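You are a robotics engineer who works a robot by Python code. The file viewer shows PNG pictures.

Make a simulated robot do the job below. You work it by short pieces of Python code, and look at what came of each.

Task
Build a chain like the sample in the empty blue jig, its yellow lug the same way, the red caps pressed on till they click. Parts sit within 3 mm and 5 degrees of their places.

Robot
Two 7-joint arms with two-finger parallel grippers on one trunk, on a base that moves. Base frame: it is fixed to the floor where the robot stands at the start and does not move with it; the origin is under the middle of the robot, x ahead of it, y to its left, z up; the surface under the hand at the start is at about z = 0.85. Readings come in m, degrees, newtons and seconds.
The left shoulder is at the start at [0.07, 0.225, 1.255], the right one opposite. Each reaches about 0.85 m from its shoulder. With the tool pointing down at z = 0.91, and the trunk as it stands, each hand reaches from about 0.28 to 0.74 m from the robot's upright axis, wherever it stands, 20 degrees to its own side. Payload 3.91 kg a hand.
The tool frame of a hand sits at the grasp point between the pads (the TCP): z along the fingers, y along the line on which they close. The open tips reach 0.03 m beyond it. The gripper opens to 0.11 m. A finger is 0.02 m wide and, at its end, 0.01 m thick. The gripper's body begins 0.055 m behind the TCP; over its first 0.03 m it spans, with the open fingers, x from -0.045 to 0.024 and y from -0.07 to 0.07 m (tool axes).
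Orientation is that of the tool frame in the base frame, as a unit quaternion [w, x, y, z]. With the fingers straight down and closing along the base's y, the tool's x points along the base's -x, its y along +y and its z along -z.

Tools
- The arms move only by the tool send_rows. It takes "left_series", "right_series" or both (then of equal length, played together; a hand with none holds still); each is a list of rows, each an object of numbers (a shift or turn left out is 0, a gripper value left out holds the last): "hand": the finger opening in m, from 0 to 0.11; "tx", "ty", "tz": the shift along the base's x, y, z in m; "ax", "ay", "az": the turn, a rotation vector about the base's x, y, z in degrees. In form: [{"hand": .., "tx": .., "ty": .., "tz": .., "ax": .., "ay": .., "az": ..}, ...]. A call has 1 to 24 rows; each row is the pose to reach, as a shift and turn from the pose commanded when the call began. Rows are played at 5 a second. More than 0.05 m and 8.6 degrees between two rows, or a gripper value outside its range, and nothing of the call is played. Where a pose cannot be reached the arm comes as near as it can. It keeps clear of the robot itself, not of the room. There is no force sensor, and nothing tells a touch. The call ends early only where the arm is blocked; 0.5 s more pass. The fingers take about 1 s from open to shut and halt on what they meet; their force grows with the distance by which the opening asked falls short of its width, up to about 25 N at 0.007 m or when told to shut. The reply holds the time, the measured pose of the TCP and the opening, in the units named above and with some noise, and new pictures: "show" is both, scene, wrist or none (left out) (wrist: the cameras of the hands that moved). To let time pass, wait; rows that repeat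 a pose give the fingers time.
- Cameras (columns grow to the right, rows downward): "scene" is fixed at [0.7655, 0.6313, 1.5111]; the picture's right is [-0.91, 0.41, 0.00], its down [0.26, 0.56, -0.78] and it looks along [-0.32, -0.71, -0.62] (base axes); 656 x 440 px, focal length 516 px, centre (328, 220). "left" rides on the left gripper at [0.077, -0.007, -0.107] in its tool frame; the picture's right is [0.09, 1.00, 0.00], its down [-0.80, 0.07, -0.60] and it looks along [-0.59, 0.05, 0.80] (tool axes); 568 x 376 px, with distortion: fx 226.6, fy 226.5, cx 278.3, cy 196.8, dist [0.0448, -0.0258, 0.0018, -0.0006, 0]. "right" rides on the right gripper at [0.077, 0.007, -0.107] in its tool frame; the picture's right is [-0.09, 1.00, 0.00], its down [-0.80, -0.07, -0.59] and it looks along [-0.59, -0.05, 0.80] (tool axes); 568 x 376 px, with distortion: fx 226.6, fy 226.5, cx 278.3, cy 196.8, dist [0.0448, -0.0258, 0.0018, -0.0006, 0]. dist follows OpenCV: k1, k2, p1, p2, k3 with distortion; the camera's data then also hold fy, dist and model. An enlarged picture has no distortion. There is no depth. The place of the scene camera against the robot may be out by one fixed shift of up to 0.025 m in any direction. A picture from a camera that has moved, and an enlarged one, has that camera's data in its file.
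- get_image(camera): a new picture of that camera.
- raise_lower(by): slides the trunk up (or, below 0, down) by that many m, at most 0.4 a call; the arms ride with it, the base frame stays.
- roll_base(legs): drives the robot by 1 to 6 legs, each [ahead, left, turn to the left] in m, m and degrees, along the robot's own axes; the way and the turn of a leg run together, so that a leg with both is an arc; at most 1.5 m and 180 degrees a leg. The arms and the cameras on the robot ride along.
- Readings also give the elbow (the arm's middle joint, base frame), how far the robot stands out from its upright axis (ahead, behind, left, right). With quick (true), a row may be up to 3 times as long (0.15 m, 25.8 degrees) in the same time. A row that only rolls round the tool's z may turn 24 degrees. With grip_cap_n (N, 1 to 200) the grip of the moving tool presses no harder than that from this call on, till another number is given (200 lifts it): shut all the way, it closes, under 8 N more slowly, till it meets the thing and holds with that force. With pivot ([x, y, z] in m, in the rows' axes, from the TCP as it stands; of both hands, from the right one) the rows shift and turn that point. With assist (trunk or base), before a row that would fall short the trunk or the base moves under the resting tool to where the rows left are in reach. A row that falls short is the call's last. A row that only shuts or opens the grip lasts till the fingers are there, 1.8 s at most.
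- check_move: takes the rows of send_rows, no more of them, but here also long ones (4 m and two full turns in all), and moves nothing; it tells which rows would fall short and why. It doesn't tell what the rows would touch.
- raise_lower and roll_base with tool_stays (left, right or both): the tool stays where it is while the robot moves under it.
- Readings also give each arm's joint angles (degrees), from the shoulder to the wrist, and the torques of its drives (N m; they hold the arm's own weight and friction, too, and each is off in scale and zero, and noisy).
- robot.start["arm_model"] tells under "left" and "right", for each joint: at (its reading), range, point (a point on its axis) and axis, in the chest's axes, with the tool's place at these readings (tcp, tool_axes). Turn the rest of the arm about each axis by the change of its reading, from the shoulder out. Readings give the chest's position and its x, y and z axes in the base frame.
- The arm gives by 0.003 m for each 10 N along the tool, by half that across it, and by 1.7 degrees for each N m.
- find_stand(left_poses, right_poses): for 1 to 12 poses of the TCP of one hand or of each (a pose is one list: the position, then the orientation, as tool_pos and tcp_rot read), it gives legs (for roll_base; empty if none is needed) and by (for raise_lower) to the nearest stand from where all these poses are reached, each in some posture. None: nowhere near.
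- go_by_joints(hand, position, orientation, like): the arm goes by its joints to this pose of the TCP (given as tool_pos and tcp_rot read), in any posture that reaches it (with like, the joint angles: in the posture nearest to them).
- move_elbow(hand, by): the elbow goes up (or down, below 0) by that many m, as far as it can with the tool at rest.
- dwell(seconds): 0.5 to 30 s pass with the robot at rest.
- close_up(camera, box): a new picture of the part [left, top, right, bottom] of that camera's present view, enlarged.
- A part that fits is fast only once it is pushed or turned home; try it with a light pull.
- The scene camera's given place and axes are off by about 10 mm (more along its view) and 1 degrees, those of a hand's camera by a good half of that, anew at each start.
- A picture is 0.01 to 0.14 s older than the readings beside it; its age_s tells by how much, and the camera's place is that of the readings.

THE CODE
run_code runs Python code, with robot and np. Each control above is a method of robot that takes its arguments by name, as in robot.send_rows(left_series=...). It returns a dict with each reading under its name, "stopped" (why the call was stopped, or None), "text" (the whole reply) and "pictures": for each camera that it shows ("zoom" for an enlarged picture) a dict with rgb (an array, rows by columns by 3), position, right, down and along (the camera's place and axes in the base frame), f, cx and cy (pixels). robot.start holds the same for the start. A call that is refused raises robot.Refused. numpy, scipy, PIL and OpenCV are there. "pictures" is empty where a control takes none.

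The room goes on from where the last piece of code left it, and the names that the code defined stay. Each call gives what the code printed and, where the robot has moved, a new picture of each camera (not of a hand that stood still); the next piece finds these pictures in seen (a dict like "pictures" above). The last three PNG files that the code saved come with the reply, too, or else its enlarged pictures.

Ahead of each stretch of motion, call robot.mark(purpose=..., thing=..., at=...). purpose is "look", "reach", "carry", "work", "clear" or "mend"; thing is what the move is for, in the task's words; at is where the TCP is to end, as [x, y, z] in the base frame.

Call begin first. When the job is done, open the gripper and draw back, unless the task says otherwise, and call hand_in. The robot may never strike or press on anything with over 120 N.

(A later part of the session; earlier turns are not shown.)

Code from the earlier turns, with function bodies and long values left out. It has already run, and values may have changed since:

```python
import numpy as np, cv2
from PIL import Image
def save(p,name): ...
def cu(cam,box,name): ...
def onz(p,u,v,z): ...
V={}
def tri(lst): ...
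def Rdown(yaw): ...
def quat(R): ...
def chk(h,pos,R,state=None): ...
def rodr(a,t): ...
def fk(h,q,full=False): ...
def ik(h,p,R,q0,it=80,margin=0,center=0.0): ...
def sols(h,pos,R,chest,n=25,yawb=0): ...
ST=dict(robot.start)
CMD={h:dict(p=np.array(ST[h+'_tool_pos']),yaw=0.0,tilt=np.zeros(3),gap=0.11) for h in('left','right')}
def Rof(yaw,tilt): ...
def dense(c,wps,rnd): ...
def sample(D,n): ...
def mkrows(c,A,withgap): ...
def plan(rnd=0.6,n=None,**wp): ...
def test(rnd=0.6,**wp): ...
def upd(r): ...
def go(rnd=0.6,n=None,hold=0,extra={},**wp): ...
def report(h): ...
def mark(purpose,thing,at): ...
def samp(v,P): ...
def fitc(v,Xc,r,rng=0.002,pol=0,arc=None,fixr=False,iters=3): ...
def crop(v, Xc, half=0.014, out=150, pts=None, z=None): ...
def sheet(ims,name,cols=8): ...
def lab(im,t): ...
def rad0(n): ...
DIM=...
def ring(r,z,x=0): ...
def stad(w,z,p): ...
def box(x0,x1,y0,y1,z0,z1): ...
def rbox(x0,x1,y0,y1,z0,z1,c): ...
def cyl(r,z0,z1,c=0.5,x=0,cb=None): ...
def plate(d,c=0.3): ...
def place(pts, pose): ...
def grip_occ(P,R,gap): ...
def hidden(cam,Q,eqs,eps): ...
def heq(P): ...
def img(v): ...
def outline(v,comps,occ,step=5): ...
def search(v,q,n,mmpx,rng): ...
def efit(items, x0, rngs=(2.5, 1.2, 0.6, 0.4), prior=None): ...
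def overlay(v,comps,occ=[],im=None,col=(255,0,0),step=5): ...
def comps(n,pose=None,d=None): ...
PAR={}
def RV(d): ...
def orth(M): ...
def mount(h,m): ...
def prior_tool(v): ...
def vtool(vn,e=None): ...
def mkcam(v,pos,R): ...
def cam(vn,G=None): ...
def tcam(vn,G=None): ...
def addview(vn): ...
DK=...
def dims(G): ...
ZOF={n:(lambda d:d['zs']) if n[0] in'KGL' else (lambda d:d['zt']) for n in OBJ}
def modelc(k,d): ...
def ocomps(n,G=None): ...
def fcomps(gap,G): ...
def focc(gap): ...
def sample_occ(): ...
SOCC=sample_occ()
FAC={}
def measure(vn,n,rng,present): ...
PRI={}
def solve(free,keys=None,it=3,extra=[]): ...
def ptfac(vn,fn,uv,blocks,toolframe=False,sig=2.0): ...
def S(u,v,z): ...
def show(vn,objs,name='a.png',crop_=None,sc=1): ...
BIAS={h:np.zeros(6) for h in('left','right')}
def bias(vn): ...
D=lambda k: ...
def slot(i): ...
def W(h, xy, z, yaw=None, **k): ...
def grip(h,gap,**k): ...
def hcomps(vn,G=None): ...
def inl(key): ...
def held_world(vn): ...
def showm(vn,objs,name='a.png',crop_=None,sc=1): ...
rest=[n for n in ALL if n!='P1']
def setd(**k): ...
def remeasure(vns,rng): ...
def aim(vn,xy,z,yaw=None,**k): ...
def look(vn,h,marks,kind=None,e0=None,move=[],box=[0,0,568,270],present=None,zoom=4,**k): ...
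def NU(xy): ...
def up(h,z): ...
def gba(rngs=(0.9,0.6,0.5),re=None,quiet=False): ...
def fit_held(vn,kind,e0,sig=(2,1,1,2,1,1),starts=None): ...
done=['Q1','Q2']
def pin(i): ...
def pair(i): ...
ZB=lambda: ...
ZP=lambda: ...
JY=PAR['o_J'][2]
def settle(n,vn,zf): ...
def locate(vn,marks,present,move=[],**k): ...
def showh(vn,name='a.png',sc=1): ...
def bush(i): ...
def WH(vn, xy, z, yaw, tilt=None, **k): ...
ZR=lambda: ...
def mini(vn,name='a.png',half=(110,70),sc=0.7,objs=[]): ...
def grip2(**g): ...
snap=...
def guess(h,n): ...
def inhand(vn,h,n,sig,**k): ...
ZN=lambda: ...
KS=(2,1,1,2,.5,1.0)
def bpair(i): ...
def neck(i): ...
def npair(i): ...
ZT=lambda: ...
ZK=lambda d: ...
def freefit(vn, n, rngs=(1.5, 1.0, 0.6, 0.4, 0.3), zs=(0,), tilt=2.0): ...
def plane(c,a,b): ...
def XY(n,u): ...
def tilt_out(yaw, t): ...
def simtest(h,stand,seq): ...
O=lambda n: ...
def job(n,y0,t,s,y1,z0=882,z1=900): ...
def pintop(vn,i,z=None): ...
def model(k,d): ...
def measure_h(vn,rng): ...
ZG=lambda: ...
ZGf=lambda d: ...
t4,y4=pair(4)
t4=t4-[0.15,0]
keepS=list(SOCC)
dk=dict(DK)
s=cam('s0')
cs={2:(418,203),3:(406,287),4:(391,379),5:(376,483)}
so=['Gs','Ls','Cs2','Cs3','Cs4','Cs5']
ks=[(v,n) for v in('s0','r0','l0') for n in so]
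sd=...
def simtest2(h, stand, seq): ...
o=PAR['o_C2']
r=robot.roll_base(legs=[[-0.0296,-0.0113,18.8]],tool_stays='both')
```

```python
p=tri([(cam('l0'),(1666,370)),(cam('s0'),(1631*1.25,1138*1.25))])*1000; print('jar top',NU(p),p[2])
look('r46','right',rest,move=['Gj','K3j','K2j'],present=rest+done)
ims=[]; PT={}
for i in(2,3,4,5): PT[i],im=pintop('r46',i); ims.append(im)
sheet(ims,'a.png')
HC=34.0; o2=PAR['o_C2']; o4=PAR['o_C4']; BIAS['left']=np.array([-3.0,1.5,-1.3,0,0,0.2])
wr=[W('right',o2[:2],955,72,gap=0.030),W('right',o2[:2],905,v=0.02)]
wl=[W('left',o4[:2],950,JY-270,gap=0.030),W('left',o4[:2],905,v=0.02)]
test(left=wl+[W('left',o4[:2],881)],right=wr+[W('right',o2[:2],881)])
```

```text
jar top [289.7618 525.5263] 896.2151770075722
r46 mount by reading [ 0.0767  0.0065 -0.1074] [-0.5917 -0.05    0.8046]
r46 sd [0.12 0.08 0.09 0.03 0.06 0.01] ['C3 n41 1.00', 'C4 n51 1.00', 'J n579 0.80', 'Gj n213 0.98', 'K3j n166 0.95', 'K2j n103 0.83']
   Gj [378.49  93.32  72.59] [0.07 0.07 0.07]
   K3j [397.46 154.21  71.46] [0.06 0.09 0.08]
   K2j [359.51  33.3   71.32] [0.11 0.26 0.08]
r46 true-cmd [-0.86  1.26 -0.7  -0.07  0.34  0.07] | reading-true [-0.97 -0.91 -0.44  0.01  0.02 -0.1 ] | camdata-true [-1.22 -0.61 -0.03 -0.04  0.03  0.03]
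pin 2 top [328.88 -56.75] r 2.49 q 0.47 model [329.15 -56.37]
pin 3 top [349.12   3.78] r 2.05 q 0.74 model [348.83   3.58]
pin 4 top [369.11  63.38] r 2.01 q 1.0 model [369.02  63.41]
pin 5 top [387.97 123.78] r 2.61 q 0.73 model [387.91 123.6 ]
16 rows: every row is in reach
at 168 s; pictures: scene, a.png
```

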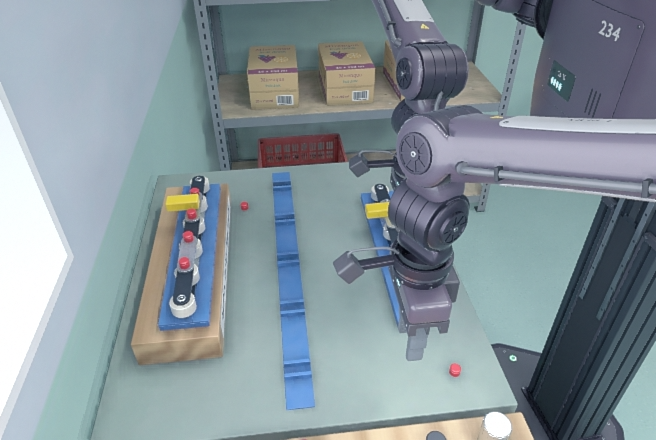

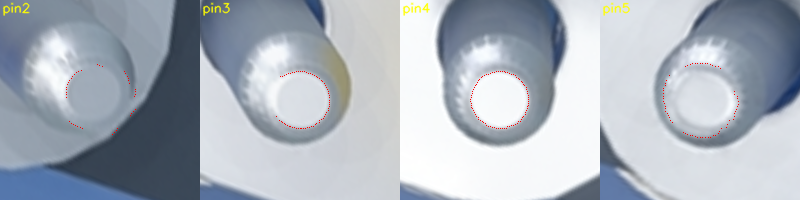

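```python
mark('reach','red caps',W('right',o2[:2],D('zt')+HC)['p'])
go(left=wl,right=wr,rnd=0.5)
look('r47','right',[n for n in rest if n!='C2']+['K1j'],move=['C2'],present=rest+done)
look('l39','left',[n for n in rest if n!='C4']+['K3j'],move=['C4'],present=rest+done)
mini('r47','a.png',half=(50,50),sc=0.6,objs=['C2']); mini('l39','b.png',half=(50,50),sc=0.6,objs=['C4'])
```

```text
left t 171.9 cmd [0.4188 0.2961 0.9063] -198.4 err mm [-4.1  2.2 -1.3] deg [0.05 0.34 0.44] gap 0.0304 
   q [102.1, 51.1, -123.5, 126.0, -66.0, -7.4, -24.0] tau [12.93, -1.29, 5.34, 0.49, -0.11, 0.03, 0.23]
right t 171.9 cmd [0.2815 0.0242 0.9057] 71.9 err mm [-1.   1.3  0.2] deg [ 0.07 -0.09 -0.17] gap 0.0303 
   q [96.7, 28.8, -117.6, 132.3, -67.6, -11.7, 104.9] tau [12.33, -0.96, 5.39, 0.01, -0.05, 0.31, 0.13]
r47 mount by reading [ 0.0777  0.0062 -0.1061] [-0.5923 -0.049   0.8041]
r47 sd [0.11 0.16 0.12 0.07 0.05 0.05] ['J n236 0.94', 'K1j n148 1.00', 'C2 n61 0.98']
   C2 [280.58  25.67  15.66] [0.08 0.17 0.5 ]
r47 true-cmd [-1.89  1.36 -0.32  0.17 -0.11 -0.16] | reading-true [ 0.93 -0.01  0.52 -0.1   0.01 -0.01] | camdata-true [ 1.1  -0.71 -0.29  0.    0.16  0.06]
l39 mount by reading [ 0.0765 -0.0084 -0.1085] [-0.5932  0.0519  0.8034]
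l39 sd [0.07 0.06 0.12 0.04 0.03 0.02] ['C3 n62 1.00', 'J n318 1.00', 'K3j n234 0.91', 'C4 n63 1.00']
   C4 [416.01 297.84   4.24] [0.09 0.07 0.5 ]
l39 true-cmd [-2.82  3.76 -1.36 -0.04  0.33  0.31] | reading-true [-1.3  -1.6   0.06  0.1   0.    0.13] | camdata-true [-1.54 -0.04  1.68  0.06  0.13  0.  ]
at 172 s; pictures: scene, right, left, a.png, b.png
```

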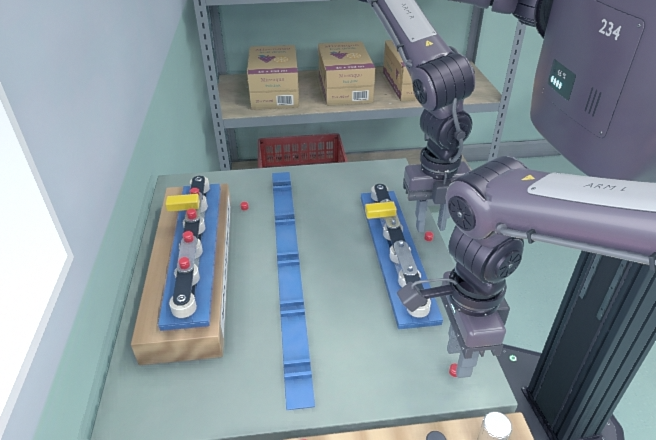

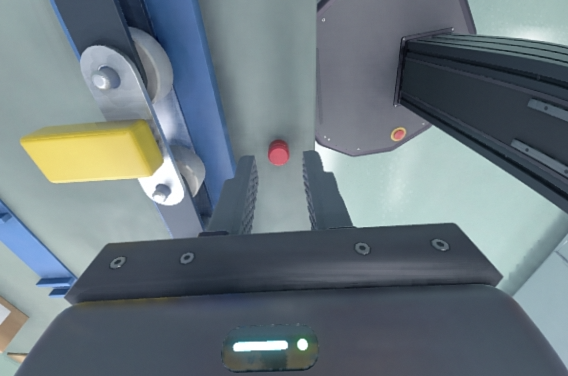

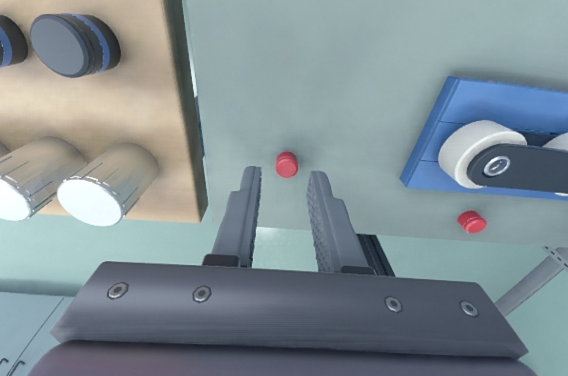

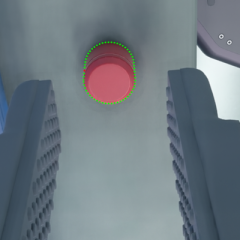

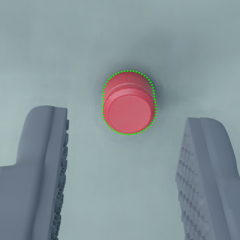

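```python
o2=PAR['o_C2']; o4=PAR['o_C4']; BIAS['right'][2]-=0.3; BIAS['left'][2]-=0.3
go(right=[W('right',o2[:2],D('zt')+HC,72,v=0.015)],left=[W('left',o4[:2],D('zt')+HC,JY-270,v=0.015)])
grip2(left=0.007,right=0.007)
CS=(2,1,0.15,.01,.2,.2)
def capin(vn,h,n,marks):
    look(vn+'w',h,marks,present=rest+done)
    snap(vn,h,[235,130,335,215],6); addview(vn); e0=guess(h,n); print('guess',e0.round(2))
    fit_held(vn,'C',e0,(2,1,2,.01,.2,.2),starts=[(x,0) for x in(-1.2,0,1.2)]); print('   (free depth above; table depth below)')
    fit_held(vn,'C',e0,CS,starts=[(x,0) for x in(-1.2,0,1.2)])
capin('r48','right','C2',['J','K1j']); capin('l40','left','C4',['J','K3j','C3'])
showm('r48',['H'],'a.png',None,0.6); showm('l40',['H'],'b.png',None,0.6)
```

```text
right t 172.8 cmd [0.2825 0.0243 0.8817] 72.2 err mm [-0.5  1.8 -1.3] deg [0.12 0.23 0.28] gap 0.0303 
   q [93.3, 27.7, -119.8, 129.1, -65.5, -15.0, 101.9] tau [13.23, -0.3, 5.46, 0.89, 0.08, 0.15, 0.1]
left t 172.8 cmd [0.4188 0.2941 0.8828] -198.5 err mm [-3.   2.3 -0.3] deg [0.19 0.43 0.44] gap 0.0304 
   q [98.4, 49.4, -124.5, 123.2, -63.3, -10.0, -25.3] tau [13.56, -0.49, 5.3, 1.15, -0.03, -0.08, 0.21]
left grip -> 0.0152 None
right grip -> 0.015 None
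r48w mount by reading [ 0.0788  0.0077 -0.1071] [-0.5905 -0.0529  0.8052]
r48w sd [0.09 0.14 0.15 0.09 0.07 0.05] ['J n199 0.95', 'K1j n171 0.91']
r48w true-cmd [-1.13  1.95 -0.92  0.22  0.28  0.25] | reading-true [ 1.36  0.13 -0.11 -0.01  0.01  0.09] | camdata-true [ 0.19 -1.5  -0.09 -0.09 -0.    0.07]
r48 mount by reading [ 0.0788  0.0077 -0.1071] [-0.5905 -0.0529  0.8052]
guess [ -0.87   0.   -33.7    0.    -0.34   0.13]
held [ -1.15  -0.17 -32.14  -0.    -0.36   0.13] sd [0.11 0.03 0.2  0.01 0.18 0.2 ] H n85 1.00 scores [78, 78, 29]
   (free depth above; table depth below)
held [ -0.54  -0.21 -33.32   0.    -0.36   0.33] sd [0.07 0.03 0.13 0.01 0.19 0.19] H n84 1.00 scores [58, 58, 23]
l40w mount by reading [ 0.0776 -0.0077 -0.1056] [-0.593   0.053   0.8035]
l40w sd [0.06 0.05 0.11 0.05 0.03 0.02] ['J n290 0.98', 'K3j n204 0.89', 'C3 n70 1.00']
l40w true-cmd [-2.49  3.39 -2.28 -0.24 -0.01  0.41] | reading-true [-0.64 -0.97  1.82 -0.   -0.06 -0.1 ] | camdata-true [-0.05 -0.6   0.58  0.07  0.03  0.05]
l40 mount by reading [ 0.0776 -0.0077 -0.1056] [-0.593   0.053   0.8035]
guess [  0.47   0.   -33.38   0.    -0.22  -0.09]
held [  0.78   0.14 -33.67   0.    -0.16  -0.04] sd [0.12 0.03 0.19 0.01 0.19 0.2 ] H n84 1.00 scores [70, 70, 68]
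   (free depth above; table depth below)
held [  0.65   0.12 -33.44  -0.    -0.17  -0.07] sd [0.08 0.03 0.12 0.01 0.19 0.2 ] H n84 1.00 scores [70, 69, 68]
at 174 s; pictures: scene, right, left, a.png, b.png
```

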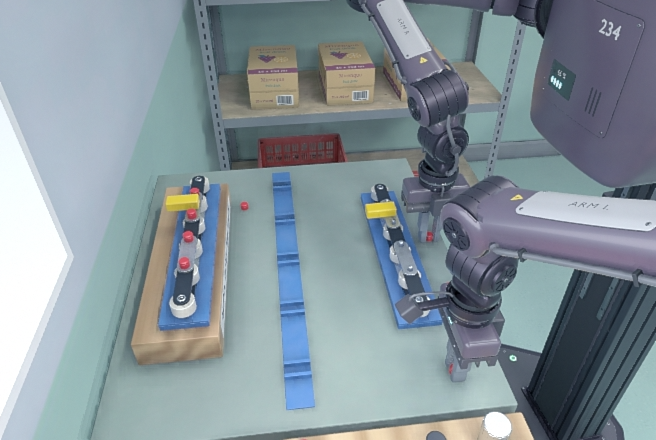

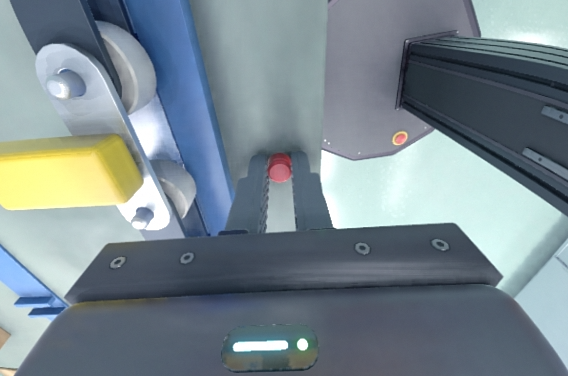

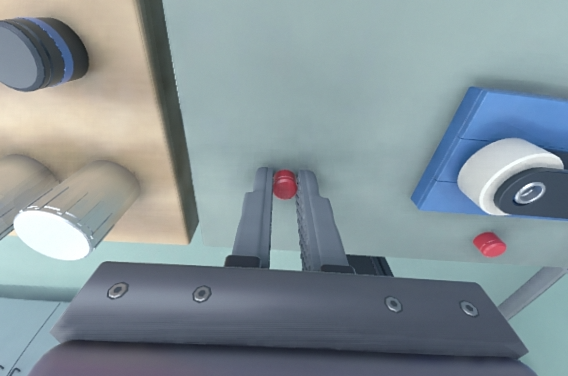

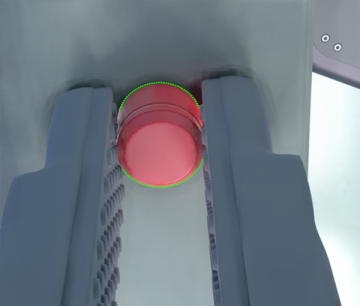

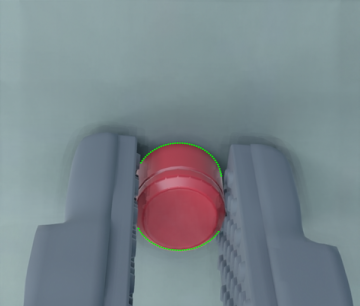

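```python
PAR['h_r48'][[0,2]]=[-0.5,-33.45]; rest.remove('C2'); rest.remove('C4')
def pt(i): return (PT[i]+pin(i))/2
r0=up('right',ZP()+HC+34); l0=up('left',ZP()+HC+30)
BIAS['right']=np.array([-1.0,1.3,-0.6,0,0,0]); BIAS['left']=np.array([-2.2,2.8,-1.6,0,0,0.3])
wr=[r0,WH('r48',pt(2),ZP()+34,72),WH('r48',pt(2),ZP()+5,72,v=0.015)]
wl=[l0,WH('l40',pt(5),ZP()+30,JY-270),WH('l40',pt(5),ZP()+5,JY-270,v=0.015)]
r=test(left=wl,right=wr)
if 'every row' in r['text']:
    mark('carry','red caps',WH('r48',pt(2),897,72)['p'])
    go(left=wl,right=wr,rnd=0.5)
    look('r49','right',rest+['K1j','RBj'],'C',PAR['h_r48'],present=rest+done,starts=[(0,0)],sig=(2,1,.05,.01,.2,.2)); print(pt(2))
    look('l41','left',rest+['K3j','Gj'],'C',PAR['h_l40'],present=rest+done,starts=[(0,0)],sig=(2,1,.05,.01,.2,.2)); print(pt(5))
    mini('r49','a.png',half=(70,120),sc=0.6,objs=rest+done+['H']); mini('l41','b.png',half=(110,60),sc=0.7,objs=rest+done+['H'])
```

```text
10 rows: every row is in reach
left t 177.0 cmd [0.3908 0.1208 0.9423] -198.5 err mm [-3.   3.3 -0.1] deg [-0.06  0.36  0.32] gap 0.0152 
   q [101.3, 16.9, -110.9, 113.8, -69.4, 3.0, 0.4] tau [15.31, 0.46, 6.07, -0.69, -0.09, 0.0, 0.22]
right t 177.0 cmd [ 0.33   -0.0573  0.9413] 72.0 err mm [-2.4  1.3  0.3] deg [0.12 0.23 0.02] gap 0.015 
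   q [104.7, 45.4, -117.4, 129.0, -70.4, -2.3, 85.7] tau [12.78, -1.41, 6.08, -0.67, 0.02, 0.24, 0.11]
r49 mount by reading [ 0.0763  0.0063 -0.1054] [-0.5918 -0.0517  0.8044]
held [ -0.45  -0.23 -33.42   0.    -0.4    0.49] sd [0.04 0.03 0.05 0.01 0.19 0.19] H n57 1.00 scores [44]
r49 sd [0.07 0.08 0.13 0.07 0.05 0.04] ['J n206 1.00', 'K1j n274 0.96', 'RBj n126 0.36']
r49 true-cmd [-2.52  1.64 -1.4   0.35  0.06 -0.05] | reading-true [ 0.15 -0.32  1.68 -0.24  0.17  0.07] | camdata-true [ 1.02  0.12  0.13 -0.21  0.18  0.07]
part at [327.5  -55.97 906.5 ] 71.95
[329.0131 -56.5589]
l41 mount by reading [ 0.0777 -0.006  -0.1066] [-0.5931  0.0528  0.8034]
held [  0.7    0.15 -33.44  -0.    -0.12  -0.05] sd [0.04 0.03 0.05 0.01 0.19 0.2 ] H n56 0.98 scores [49]
l41 sd [0.06 0.08 0.06 0.05 0.04 0.02] ['J n589 0.85', 'K3j n203 0.98', 'Gj n166 0.97']
l41 true-cmd [-1.86  3.47 -1.88 -0.07  0.41  0.33] | reading-true [-1.13 -0.18  1.78  0.02 -0.06 -0.01] | camdata-true [-0.97 -1.35  1.49  0.03  0.06  0.02]
part at [387.98 124.31 906.99] 161.84
[387.9404 123.694 ]
at 177 s; pictures: scene, right, left, a.png, b.png
```

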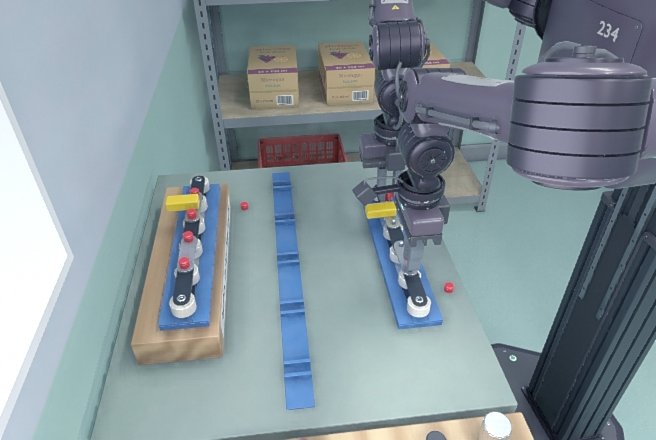

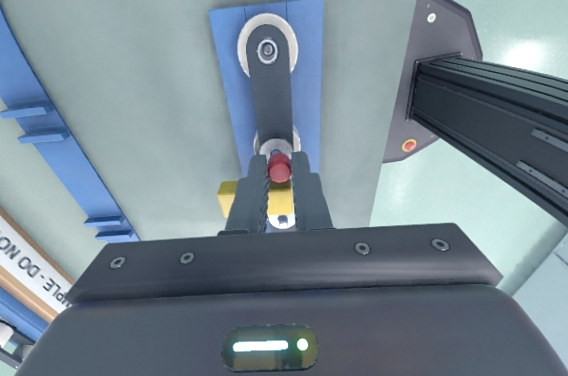

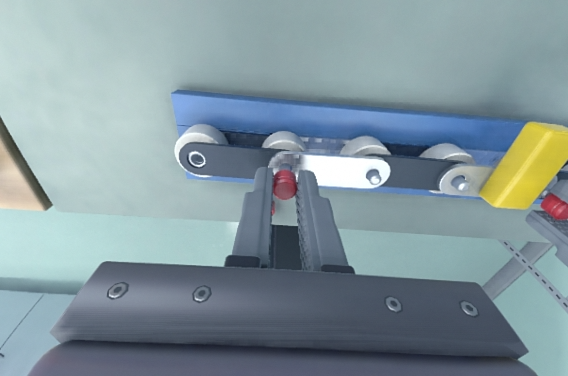

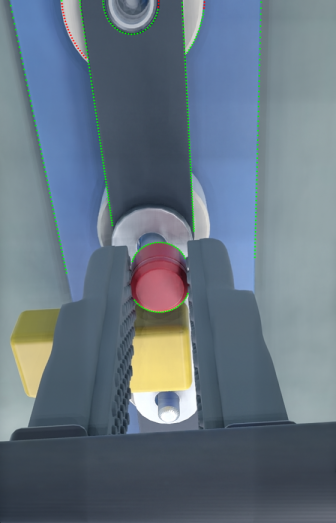

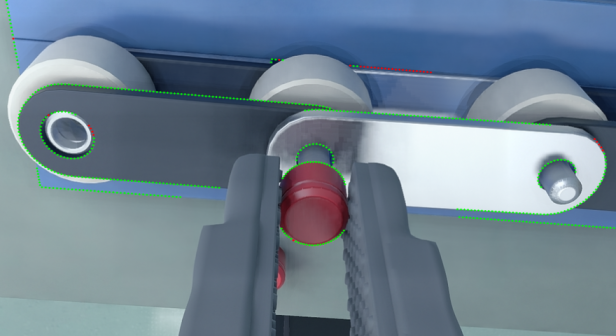

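```python
CS2=(2,1,.05,.01,.2,.2)
PAR['r49'][:]=0; locate('r49',['J','K1j'],rest+done,move=['Lj']); print(held_world('r49')[0]); pintop('r49',3)
go(right=[aim('r49',pt(2),903.5,v=0.002),aim('r49',pt(2),899.5,v=0.003)],left=[aim('l41',pt(5),903.5,v=0.002),aim('l41',pt(5),899.5,v=0.003)],rnd=0.3)
look('r50','right',['J','K1j'],'C',PAR['h_r49'],present=rest+done,starts=[(0,0)],sig=CS2); print(pt(2))
look('l42','left',rest+['K3j','Gj'],'C',PAR['h_l41'],present=rest+done,starts=[(0,0)],sig=CS2); print(pt(5))
cu('right',[245,130,315,195],'a.png'); cu('left',[250,145,320,210],'b.png')
for n in'ab': Image.open(n+'.png').resize((340,225)).save(n+'.png')
```

```text
r49 sd [0.07 0.08 0.1  0.06 0.05 0.04] ['J n205 1.00', 'K1j n274 0.95', 'Lj n58 0.88']
   Lj [339.68 -26.53  71.64] [0.09 0.08 0.11]
r49 true-cmd [-2.36  1.88 -1.51  0.24  0.16 -0.02] | reading-true [-0.01 -0.56  1.79 -0.12  0.07  0.04] | camdata-true [ 0.86 -0.12  0.24 -0.1   0.08  0.05]
[327.601  -55.7961 906.3869]
pin 3 top [348.73   3.23] r 2.83 q 0.52 model [348.83   3.58]
aim: shift [ 1.41 -0.76 -2.89] turn 0 part tilt [-0.07  0.35]
aim: shift [ 1.41 -0.76 -6.89] turn 0 part tilt [-0.07  0.35]
aim: shift [-0.04 -0.61 -3.49] turn 0 part tilt [ 0.43 -0.05]
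aim: shift [-0.04 -0.61 -7.49] turn 0 part tilt [ 0.43 -0.05]
right t 178.2 cmd [ 0.3314 -0.0581  0.9344] 72.0 err mm [-0.8  1.9 -0. ] deg [0.28 0.2  0.02] gap 0.015 
   q [103.8, 45.4, -117.9, 128.2, -69.7, -3.1, 84.8] tau [12.74, -0.7, 5.28, -1.29, -0.34, 0.14, 0.07]
left t 178.2 cmd [0.3908 0.1202 0.9348] -198.5 err mm [-3.   3.1  0.5] deg [-0.06  0.36  0.32] gap 0.0152 
   q [100.6, 16.6, -111.4, 113.2, -69.0, 2.3, 0.1] tau [15.02, 0.66, 6.07, -0.65, -0.06, -0.03, 0.24]
r50 mount by reading [ 0.0786  0.007  -0.1056] [-0.5922 -0.0512  0.8042]
held [ -0.49  -0.23 -33.39   0.    -0.47   0.63] sd [0.04 0.04 0.05 0.01 0.19 0.19] H n56 0.98 scores [42]
r50 sd [0.07 0.08 0.13 0.07 0.05 0.04] ['J n204 1.00', 'K1j n278 0.97']
r50 true-cmd [-2.41  1.37 -0.96  0.41  0.15 -0.01] | reading-true [ 1.63  0.51  0.93 -0.14  0.05  0.03] | camdata-true [ 1.1  -0.87 -0.37 -0.06  0.12 -0.01]
part at [328.95 -57.   900.08] 71.99
[329.0131 -56.5589]
l42 mount by reading [ 0.0781 -0.0085 -0.108 ] [-0.5921  0.0531  0.8042]
held [  0.67   0.12 -33.43  -0.    -0.09  -0.02] sd [0.04 0.03 0.05 0.01 0.19 0.2 ] H n56 0.98 scores [49]
l42 sd [0.05 0.08 0.06 0.05 0.04 0.02] ['J n586 0.89', 'K3j n197 0.97', 'Gj n161 0.96']
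l42 true-cmd [-1.85  3.29 -0.61 -0.07  0.38  0.29] | reading-true [-1.11 -0.19  1.09  0.01 -0.02  0.03] | camdata-true [0.28 0.78 2.1  0.   0.02 0.08]
part at [388.01 123.54 900.78] 161.8
[387.9404 123.694 ]
at 178 s; pictures: scene, right, left, a.png, b.png
```

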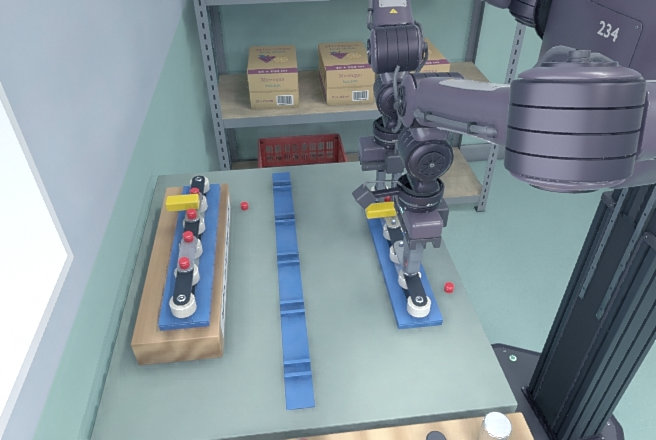

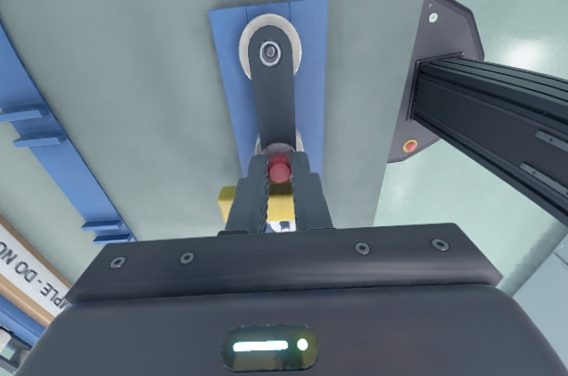

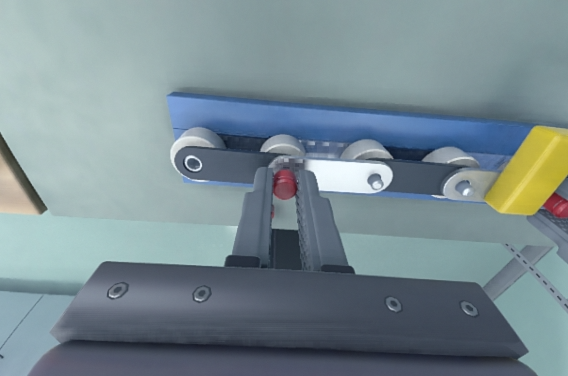

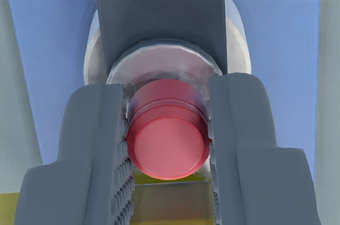

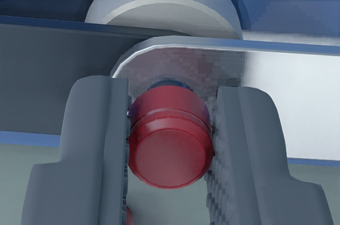

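```python
ZC=lambda:ZG()+D('t')+0.45
w=aim('l42',pt(5),ZC()-5,v=0.003); mark('work','red cap',aim('l42',pt(5),ZC())['p'])
go(left=[w])
def capnow(vn,h,marks,prev):
    # cap measured with its in-hand x held, so that a slip shows as height
    snap(vn,h,[0,0,568,270],4); fit_held(vn,'C',PAR['h_'+prev],(0.08,0.5,3,.01,.3,.3),starts=[(0,z) for z in(0,1.2,2.4,3.6)])
    BIAS_=locate(vn,marks,rest+done); c=held_world(vn)[0]; print('cap at',c.round(2),'home',round(ZC(),2)); return c
capnow('l43','left',rest+['K3j','Gj'],'l42')
cu('left',[250,145,320,210],'a.png'); Image.open('a.png').resize((454,300)).save('a.png')
```

```text
aim: shift [ -0.07   0.16 -12.22] turn 0 part tilt [ 0.38 -0.02]
aim: shift [-0.07  0.16 -7.22] turn 0 part tilt [ 0.38 -0.02]
left t 179.5 cmd [0.3907 0.1204 0.9226] -198.5 err mm [-2.6  2.7  5.6] deg [-0.11  0.02  0.3 ] gap 0.0153 
   q [99.7, 16.2, -112.1, 112.5, -68.5, 1.3, -0.4] tau [10.14, -0.54, 3.05, -0.19, 0.54, -0.01, 0.28]
l43 mount by reading [ 0.0779 -0.0078 -0.1066] [-0.5924  0.0542  0.8038]
held [  0.66   0.13 -33.31  -0.     0.06   0.05] sd [0.07 0.04 0.12 0.01 0.27 0.3 ] H n57 1.00 scores [51, 48, 48, 9]
l43 sd [0.05 0.07 0.05 0.05 0.04 0.02] ['J n597 0.90', 'K3j n206 0.97', 'Gj n160 0.98']
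l43 true-cmd [-1.85  3.3   4.26 -0.13  0.1   0.33] | reading-true [-0.73 -0.56  1.35  0.02 -0.08 -0.03] | camdata-true [ 0.2  -0.31  1.04 -0.06  0.01  0.03]
cap at [388.11 123.66 893.54] home 893.56
at 180 s; pictures: scene, left, a.png
```

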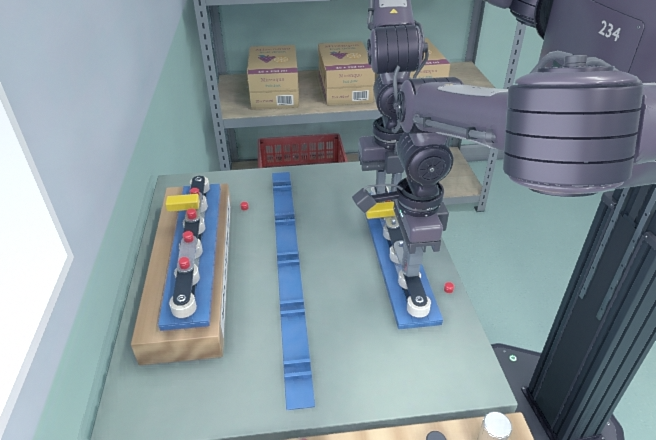

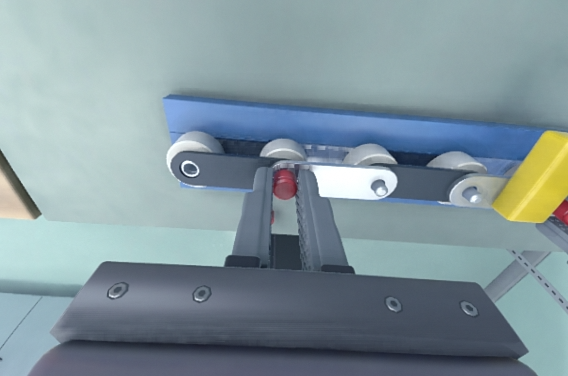

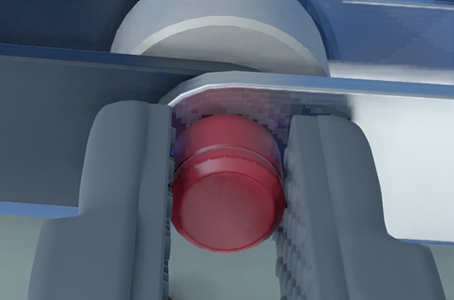

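```python
def pull(h,vn,dz):
    # vn: unloaded view before the press
    w=aim(vn,held_world(vn)[0][:2],ZC()+dz,v=0.004); w['p'][:2]=CMD[h]['p'][:2]; return w
w=pull('left','l42',2.2); mark('work','red cap',w['p'])
go(left=[w])
capnow('l44','left',['J'],'l43')
hk=PAR['h_l44'].copy(); freefit('l44','Gj',zs=(0,1,2),tilt=3); showm('l44',['H'],'b.png',[950,500,1700,900],0.7); freefit('l44','K3j',zs=(0,1),tilt=3); PAR['h_l44']=hk; V['l44']['hk']='C'
cu('left',[250,145,320,210],'a.png'); Image.open('a.png').resize((454,300)).save('a.png')
```

```text
aim: shift [ 0.    0.   -5.02] turn 0 part tilt [ 0.38 -0.02]
left t 180.3 cmd [0.3907 0.1204 0.9298] -198.5 err mm [-2.9  2.7 -1.5] deg [-0.21  0.15  0.43] gap 0.0152 
   q [99.7, 16.3, -112.0, 112.9, -68.6, 1.2, 0.0] tau [16.06, 0.56, 7.01, 0.11, -0.3, 0.38, 0.25]
l44 mount by reading [ 0.078  -0.0074 -0.1066] [-0.5921  0.0513  0.8043]
held [  0.65   0.15 -33.13  -0.     0.12   0.1 ] sd [0.07 0.04 0.12 0.01 0.28 0.3 ] H n55 0.98 scores [47, 47, 47, 22]
l44 sd [0.12 0.18 0.17 0.07 0.09 0.03] ['J n597 0.87']
l44 true-cmd [-2.14  3.17 -2.68 -0.14  0.14  0.36] | reading-true [-0.74 -0.42  1.19 -0.07  0.01  0.07] | camdata-true [ 0.27 -0.18  0.87 -0.04  0.03  0.03]
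cap at [387.8  123.5  893.98] home 893.56
held [  0.43  31.92 -38.2  -89.03   0.2   -0.28] sd [0.19 0.1  0.34 0.23 0.42 0.34] H n268 0.93 scores [225, 224, 223, 222, 222, 221, 221, 216]
Gj at [378.12  93.23 889.  ] 72.85 tilt [0.47 0.24] seat 889.13
held [  0.58 -31.8  -40.79 -90.09   0.85   0.28] sd [0.16 0.07 0.28 0.26 0.44 0.34] H n326 0.88 scores [226, 225, 224, 221, 218, 175]
K3j at [397.79 153.83 886.22] 71.78 tilt [0.14 1.03] seat 885.15
at 180 s; pictures: scene, b.png, a.png
```

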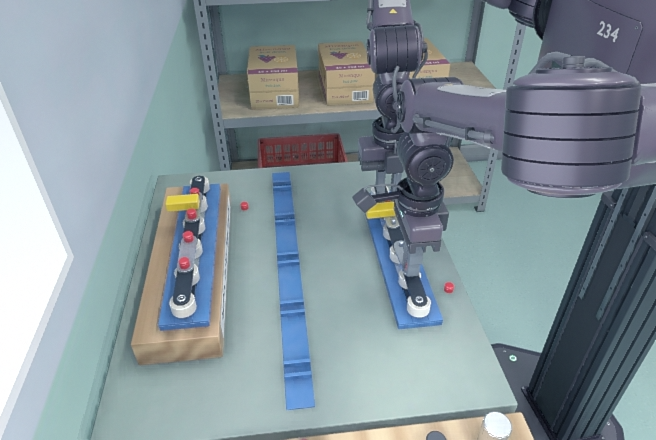

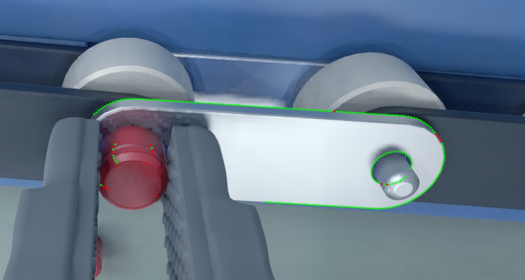

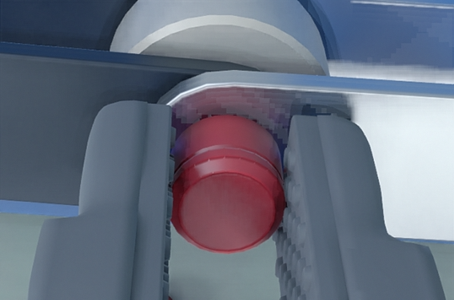

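```python
w=dict(p=CMD['left']['p']+[0,0,0.002],v=0.004)
go(left=[w])
capnow('l45','left',['J'],'l43')
hk=PAR['h_l45'].copy(); freefit('l45','Gj',zs=(0,1,2),tilt=3); PAR['h_l45']=hk; V['l45']['hk']='C'
def side(vs,name,box=(235,135,400,225),sc=0.8):
    ims=[V[v]['rgb'][box[1]*4:box[3]*4,box[0]*4:box[2]*4] for v in vs]
    Image.fromarray(cv2.resize(np.hstack(ims),None,fx=sc,fy=sc,interpolation=cv2.INTER_AREA)).save(name)
side(['l43','l45'],'a.png')
```

```text
left t 181.0 cmd [0.3907 0.1204 0.9318] -198.5 err mm [-3.   2.3 -2.9] deg [-0.21  0.15  0.3 ] gap 0.0152 
   q [99.8, 16.4, -111.8, 112.9, -68.7, 1.4, -0.1] tau [17.17, 0.91, 7.42, -0.27, -0.52, 0.29, 0.21]
l45 mount by reading [ 0.0783 -0.008  -0.107 ] [-0.5944  0.0512  0.8025]
held [  0.65   0.15 -33.13  -0.     0.11   0.11] sd [0.07 0.04 0.12 0.01 0.28 0.3 ] H n55 1.00 scores [52, 48, 48, 11]
l45 sd [0.12 0.18 0.17 0.07 0.09 0.03] ['J n596 0.90']
l45 true-cmd [-1.96  3.05 -3.65 -0.09  0.28  0.29] | reading-true [-1.02 -0.71  0.76 -0.12 -0.13  0.01] | camdata-true [0.23 0.01 1.07 0.01 0.05 0.02]
cap at [387.89 123.41 895.01] home 893.56
held [  0.48  31.81 -38.24 -88.99  -0.19  -0.49] sd [0.19 0.1  0.33 0.23 0.41 0.35] H n269 0.93 scores [225, 225, 224, 224, 224, 222, 221, 153]
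Gj at [378.15  93.28 890.  ] 72.82 tilt [ 0.68 -0.24] seat 889.13
at 181 s; pictures: scene, a.png
```

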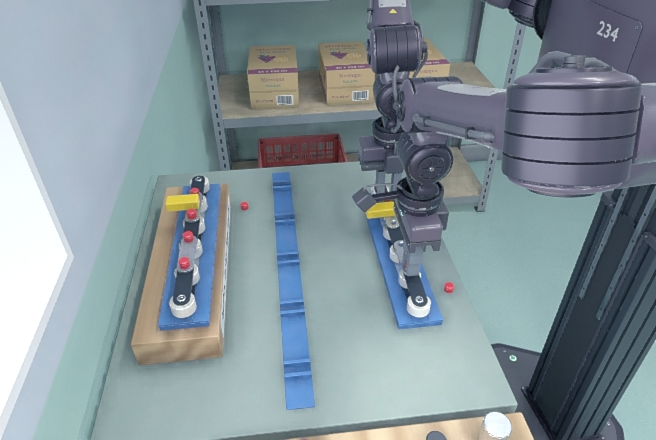

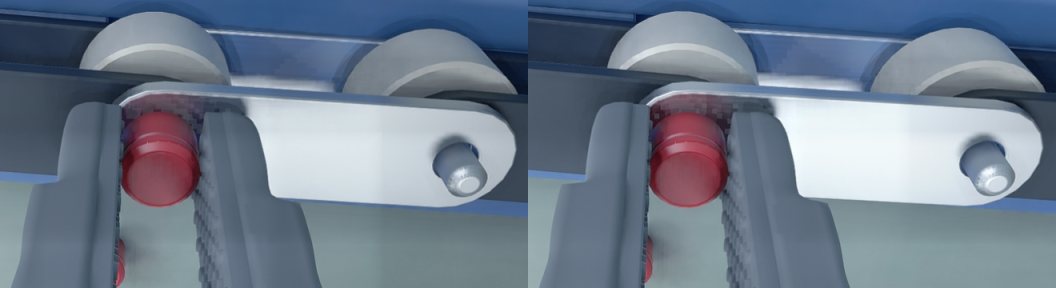

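```python
wl=pull('left','l42',0.2); wr=aim('r50',pt(2),ZC()-5.3,v=0.003)
mark('work','red cap',aim('r50',pt(2),ZC())['p'])
go(left=[wl],right=[wr])
capnow('r51','right',['J','K1j'],'r50')
capnow('l46','left',['J'],'l43'); hk=PAR['h_l46'].copy(); freefit('l46','Gj',zs=(0,1),tilt=3)
cu('right',[245,130,315,195],'a.png'); Image.open('a.png').resize((454,300)).save('a.png')
```

```text
aim: shift [ 0.    0.   -7.02] turn 0 part tilt [ 0.38 -0.02]
aim: shift [  0.06   0.44 -11.82] turn 0 part tilt [-0.11  0.33]
aim: shift [ 0.06  0.44 -6.52] turn 0 part tilt [-0.11  0.33]
left t 182.2 cmd [0.3907 0.1204 0.9278] -198.5 err mm [-2.5  3.1  0.7] deg [-0.11  0.02  0.43] gap 0.0152 
   q [99.6, 16.2, -112.0, 112.5, -68.6, 1.2, -0.3] tau [14.34, 0.06, 6.35, -0.09, 0.46, 0.26, 0.18]
right t 182.2 cmd [ 0.3314 -0.0576  0.9226] 72.0 err mm [-1.5  1.3  5.8] deg [-0.13  0.19  0.02] gap 0.0149 
   q [102.7, 44.6, -118.3, 127.2, -69.3, -4.1, 84.5] tau [9.97, -2.38, 4.03, -1.4, 1.11, 0.02, 0.06]
r51 mount by reading [ 0.0772  0.006  -0.106 ] [-0.5919 -0.0497  0.8044]
held [ -0.61  -0.17 -33.09   0.    -0.43   0.72] sd [0.07 0.04 0.14 0.01 0.27 0.3 ] H n55 0.96 scores [39, 38, 27, 19]
r51 sd [0.06 0.07 0.12 0.07 0.05 0.04] ['J n193 1.00', 'K1j n282 0.96']
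r51 true-cmd [-2.01  1.46  4.2  -0.01  0.06  0.05] | reading-true [ 0.47 -0.12  1.59 -0.12  0.13 -0.03] | camdata-true [ 1.07 -0.45  0.64 -0.05  0.27 -0.02]
cap at [329.37 -56.82 893.72] home 893.56
l46 mount by reading [ 0.0769 -0.0067 -0.1058] [-0.5933  0.0506  0.8034]
held [  0.65   0.13 -33.15  -0.     0.11   0.11] sd [0.07 0.04 0.12 0.01 0.28 0.3 ] H n55 0.98 scores [50, 50, 49, 12]
l46 sd [0.12 0.18 0.19 0.07 0.09 0.03] ['J n595 0.81']
l46 true-cmd [-2.16  3.16 -0.63 -0.06  0.06  0.34] | reading-true [-0.32 -0.01  1.34 -0.06 -0.05  0.09] | camdata-true [-0.68 -0.05  0.28  0.04  0.04  0.03]
cap at [387.83 123.55 894.01] home 893.56
held [  0.42  32.26 -38.23 -89.07   0.27  -0.47] sd [0.2  0.11 0.35 0.23 0.43 0.34] H n267 0.91 scores [219, 218, 217, 216, 215, 210]
Gj at [378.02  92.95 888.97] 72.78 tilt [0.6  0.17] seat 889.13
at 182 s; pictures: scene, right, a.png
```

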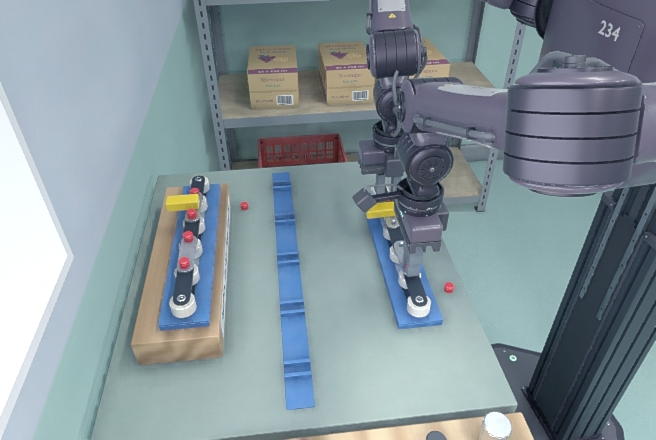

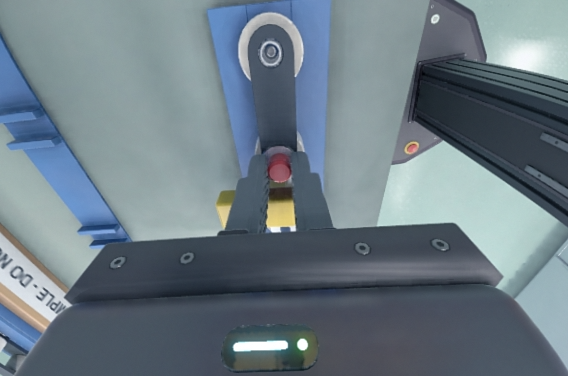

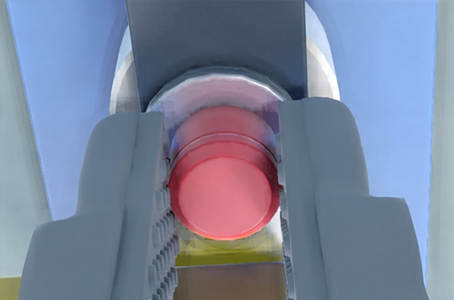

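```python
PAR['o_C4j']=np.r_[held_world('l46')[0][:2],0]; ZCf=lambda d:d['zj']+d['tw']+d['hb']+2*d['t']+0.45; ZOF['C4j']=ZCf; done.append('C4j')
mark('clear','red cap',up('left',955)['p']); grip('left',0.030)
w=pull('right','r50',4.2); mark('work','red cap',w['p'])
go(right=[w])
capnow('r52','right',['J'],'r51')
def shift(a,b,box):
    A,B=[cv2.cvtColor(V[v]['rgb'][box[1]*4:box[3]*4,box[0]*4:box[2]*4],cv2.COLOR_RGB2GRAY).astype(np.float32) for v in(a,b)]
    M=np.eye(2,3,dtype=np.float32)
    try: cc,M=cv2.findTransformECC(A,B,M,cv2.MOTION_TRANSLATION,(3,100,1e-5)); return M[:,2].round(2),round(cc,3)
    except Exception as e: return None
print('plate edge shift px',shift('r51','r52',(266,143,293,151)),'jig edge shift',shift('r51','r52',(200,2,235,30)))
side(['r51','r52'],'a.png',box=(235,130,325,200),sc=1.2)
```

```text
left grip -> 0.03 t 183.0 None
aim: shift [ 0.    0.   -2.32] turn 0 part tilt [-0.11  0.33]
right t 184.2 cmd [ 0.3314 -0.0576  0.9321] 72.0 err mm [-1.8  1.3 -1.2] deg [ 0.14  0.39 -0.07] gap 0.0149 
   q [103.1, 45.0, -117.9, 127.7, -69.8, -3.6, 84.8] tau [14.86, -1.32, 7.24, -0.83, -0.18, 0.14, 0.12]
r52 mount by reading [ 0.0767  0.0055 -0.1065] [-0.5908 -0.0514  0.8052]
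held [ -0.75  -0.15 -32.95  -0.    -0.39   0.83] sd [0.07 0.04 0.14 0.01 0.27 0.3 ] H n55 0.95 scores [38, 37, 27, 19]
r52 sd [0.14 0.12 0.13 0.09 0.1  0.04] ['J n194 1.00']
r52 true-cmd [-1.41  1.37 -2.31  0.12  0.36 -0.06] | reading-true [-0.43 -0.03  1.1   0.02  0.03 -0.02] | camdata-true [ 0.98 -0.31  0.49 -0.06  0.    0.11]
cap at [329.74 -56.95 896.85] home 893.56
plate edge shift px (array([-0.16, -1.2 ], dtype=float32), 0.995) jig edge shift (array([4.5 , 0.52], dtype=float32), 0.947)
at 184 s; pictures: scene, right, left, a.png
```

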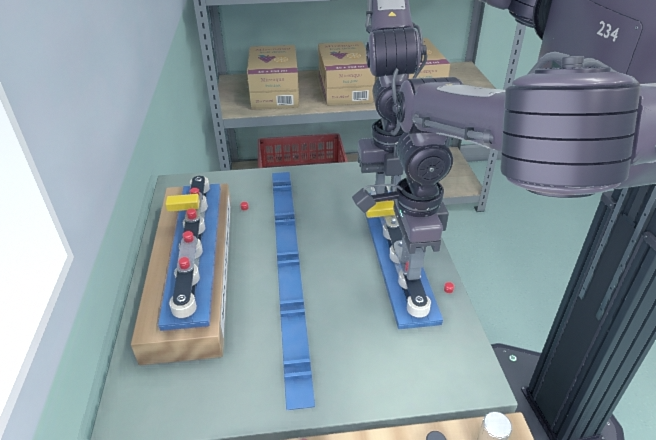

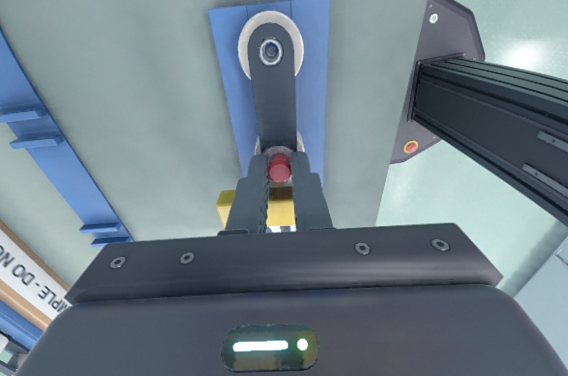

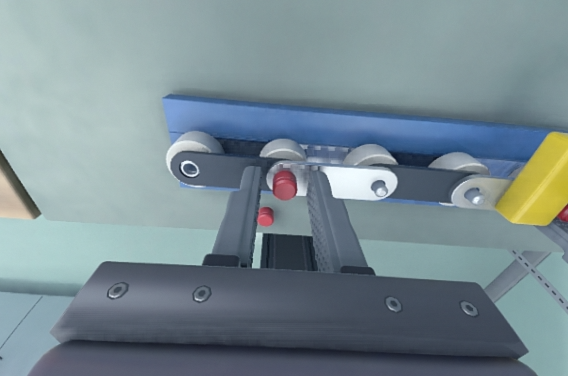

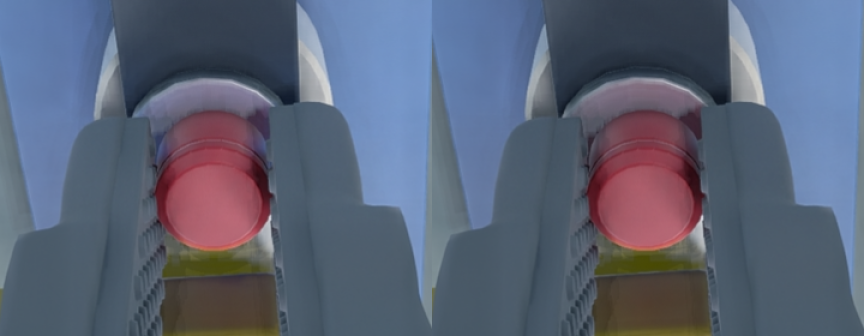

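```python
w=pull('right','r50',-0.6); w['p'][0]-=0.0002; w['v']=0.003
go(right=[w])
capnow('r53','right',['J'],'r51'); c=held_world('r53')[0]
freefit('r53','K1j',zs=(0,1),tilt=3)
side(['r51','r53'],'a.png',box=(225,5,335,200),sc=0.45)
o1=PAR['o_C1']; o3=PAR['o_C3']
wr=[up('right',965),W('right',o1[:2],960,-5,gap=0.030),W('right',o1[:2],905,v=0.02)]
wl=[up('left',958),W('left',o3[:2],950,JY-270,gap=0.030),W('left',o3[:2],905,v=0.02)]
test(left=wl+[W('left',o3[:2],881)],right=wr+[W('right',o1[:2],881)])
```

```text
aim: shift [ 0.    0.   -7.12] turn 0 part tilt [-0.11  0.33]
right t 185.2 cmd [ 0.3312 -0.0576  0.9273] 72.0 err mm [-1.3  0.2  0.1] deg [ 0.12  0.23 -0.07] gap 0.0149 
   q [102.6, 45.1, -118.1, 127.6, -69.4, -4.2, 84.4] tau [13.12, -1.76, 6.01, -0.98, 0.36, 0.25, 0.12]
r53 mount by reading [ 0.0761  0.0069 -0.1065] [-0.593  -0.051   0.8036]
held [ -0.75  -0.16 -32.95  -0.    -0.39   0.83] sd [0.07 0.04 0.14 0.01 0.27 0.3 ] H n55 0.96 scores [39, 38, 13, 8]
r53 sd [0.13 0.12 0.13 0.09 0.1  0.04] ['J n198 1.00']
r53 true-cmd [-1.81  0.85 -0.36  0.23  0.24 -0.06] | reading-true [ 0.46 -0.61  0.45 -0.11 -0.01 -0.01] | camdata-true [ 0.81  0.46  0.1  -0.    0.01  0.  ]
cap at [329.22 -57.41 894.  ] home 893.56
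held [-31.77   0.44 -40.59  -0.35   1.54  -0.11] sd [0.03 0.06 0.18 0.06 1.07 0.33] H n403 0.96 scores [334, 333, 332, 323, 292, 290]
K1j at [318.99 -86.69 886.28] 71.59 tilt [ 1.67 -0.82] seat 885.15
16 rows: every row is in reach
at 185 s; pictures: scene, a.png
```

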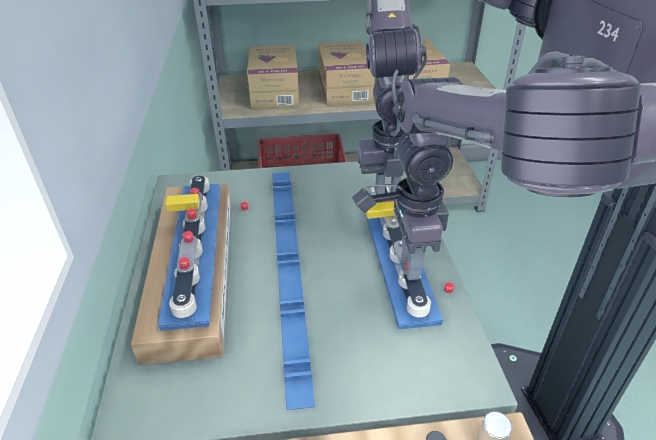

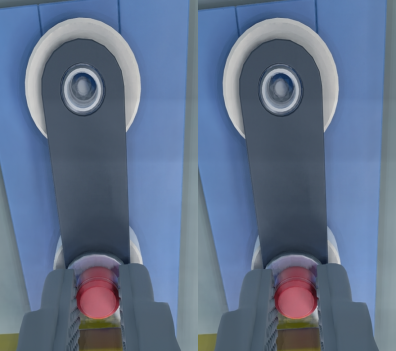

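```python
import inspect
print(CMD)
print(BIAS)
print(rest, done)
print(wr); print(wl)
from PIL import Image
Image.fromarray(seen['scene']['rgb']).save('s.png') if 'scene' in seen else Image.new('RGB',(8,8)).save('s.png')
```

```text
{'left': {'p': array([0.3907, 0.1204, 0.9278]), 'yaw': -198.48742729851762, 'tilt': array([0., 0., 0.]), 'gap': 0.03}, 'right': {'p': array([ 0.3312, -0.0576,  0.9273]), 'yaw': 72.0, 'tilt': array([0., 0., 0.]), 'gap': 0.007}}
{'left': array([-1.8462,  3.2886, -0.6053, -0.0696,  0.3826,  0.2882]), 'right': array([-2.4132,  1.3708, -0.9614,  0.415 ,  0.1514, -0.0136])}
['C1', 'C3', 'J'] ['Q1', 'Q2', 'B1j', 'B2j', 'RCj', 'RBj', 'RDj', 'RAj', 'K1j', 'K3j', 'B3j', 'RFj', 'REj', 'K2j', 'Lj', 'Gj', 'C4j']
[{'p': array([ 0.3312, -0.0576,  0.966 ])}, {'p': array([ 0.5735, -0.2232,  0.961 ]), 'gap': 0.03, 'yaw': np.float64(-4.98641504299741)}, {'p': array([ 0.5735, -0.2232,  0.906 ]), 'v': 0.02}]
[{'p': array([0.3907, 0.1204, 0.9586])}, {'p': array([0.3276, 0.1521, 0.9506]), 'gap': 0.03, 'yaw': np.float64(-198.47559758662945)}, {'p': array([0.3276, 0.1521, 0.9056]), 'v': 0.02}]
at 185 s; pictures: s.png
```

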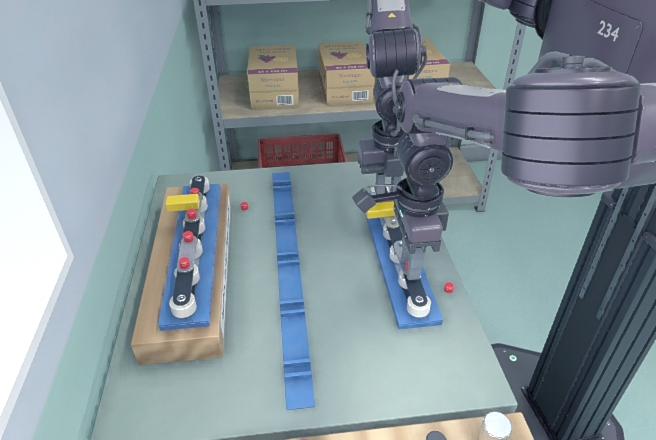

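```python
Image.new('RGB',(8,8)).save('s.png')
```

```text
at 185 s; pictures: s.png
```

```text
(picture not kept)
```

```python
mark('clear','red cap on the lug plate',[0.3312,-0.0576,0.966])
grip('right',0.030)
PAR['o_C2j']=np.array([*pt(2),0.]); ZOF['C2j']=ZCf; done.append('C2j')
print(PAR['o_C4j'],PAR['o_C2j'])
mark('reach','red caps',[0.571,-0.221,0.905])
r=go(left=wl,right=wr,rnd=0.5)
print(PAR['o_C1'],PAR['o_C3'])
snap('r54','right',[0,0,568,376],2); snap('l47','left',[0,0,568,376],2)
Image.fromarray(np.hstack([V['r54']['rgb'],V['l47']['rgb']])).resize((1600,530)).save('a.png')
```

```text
right grip -> 0.03 t 186.1 None
[378.0228  92.9485   0.    ] [329.0131 -56.5589   0.    ]
left t 189.7 cmd [0.3276 0.1521 0.9056] -198.5 err mm [-2.6  1.6 -0.7] deg [-0.11  0.02  0.42] gap 0.03 
   q [97.0, 16.9, -114.5, 124.5, -67.5, -7.0, 9.7] tau [13.07, -0.19, 5.41, 0.15, -0.09, -0.01, 0.18]
right t 189.7 cmd [ 0.5735 -0.2232  0.906 ] -5.0 err mm [-1.7  2.9 -1. ] deg [ 0.21 -0.35  0.4 ] gap 0.03 
   q [92.3, 25.8, -116.9, 52.4, -69.5, 17.2, 110.9] tau [20.3, -0.25, 5.15, -3.17, 0.08, 0.22, 0.1]
[ 571.0994 -221.7838  -27.392 ] [325.731  155.3934  -9.6964]
r54 mount by reading [ 0.0776  0.0068 -0.1063] [-0.5924 -0.052   0.804 ]
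l47 mount by reading [ 0.0761 -0.0075 -0.107 ] [-0.5956  0.0489  0.8017]
at 190 s; pictures: scene, right, left, a.png
```

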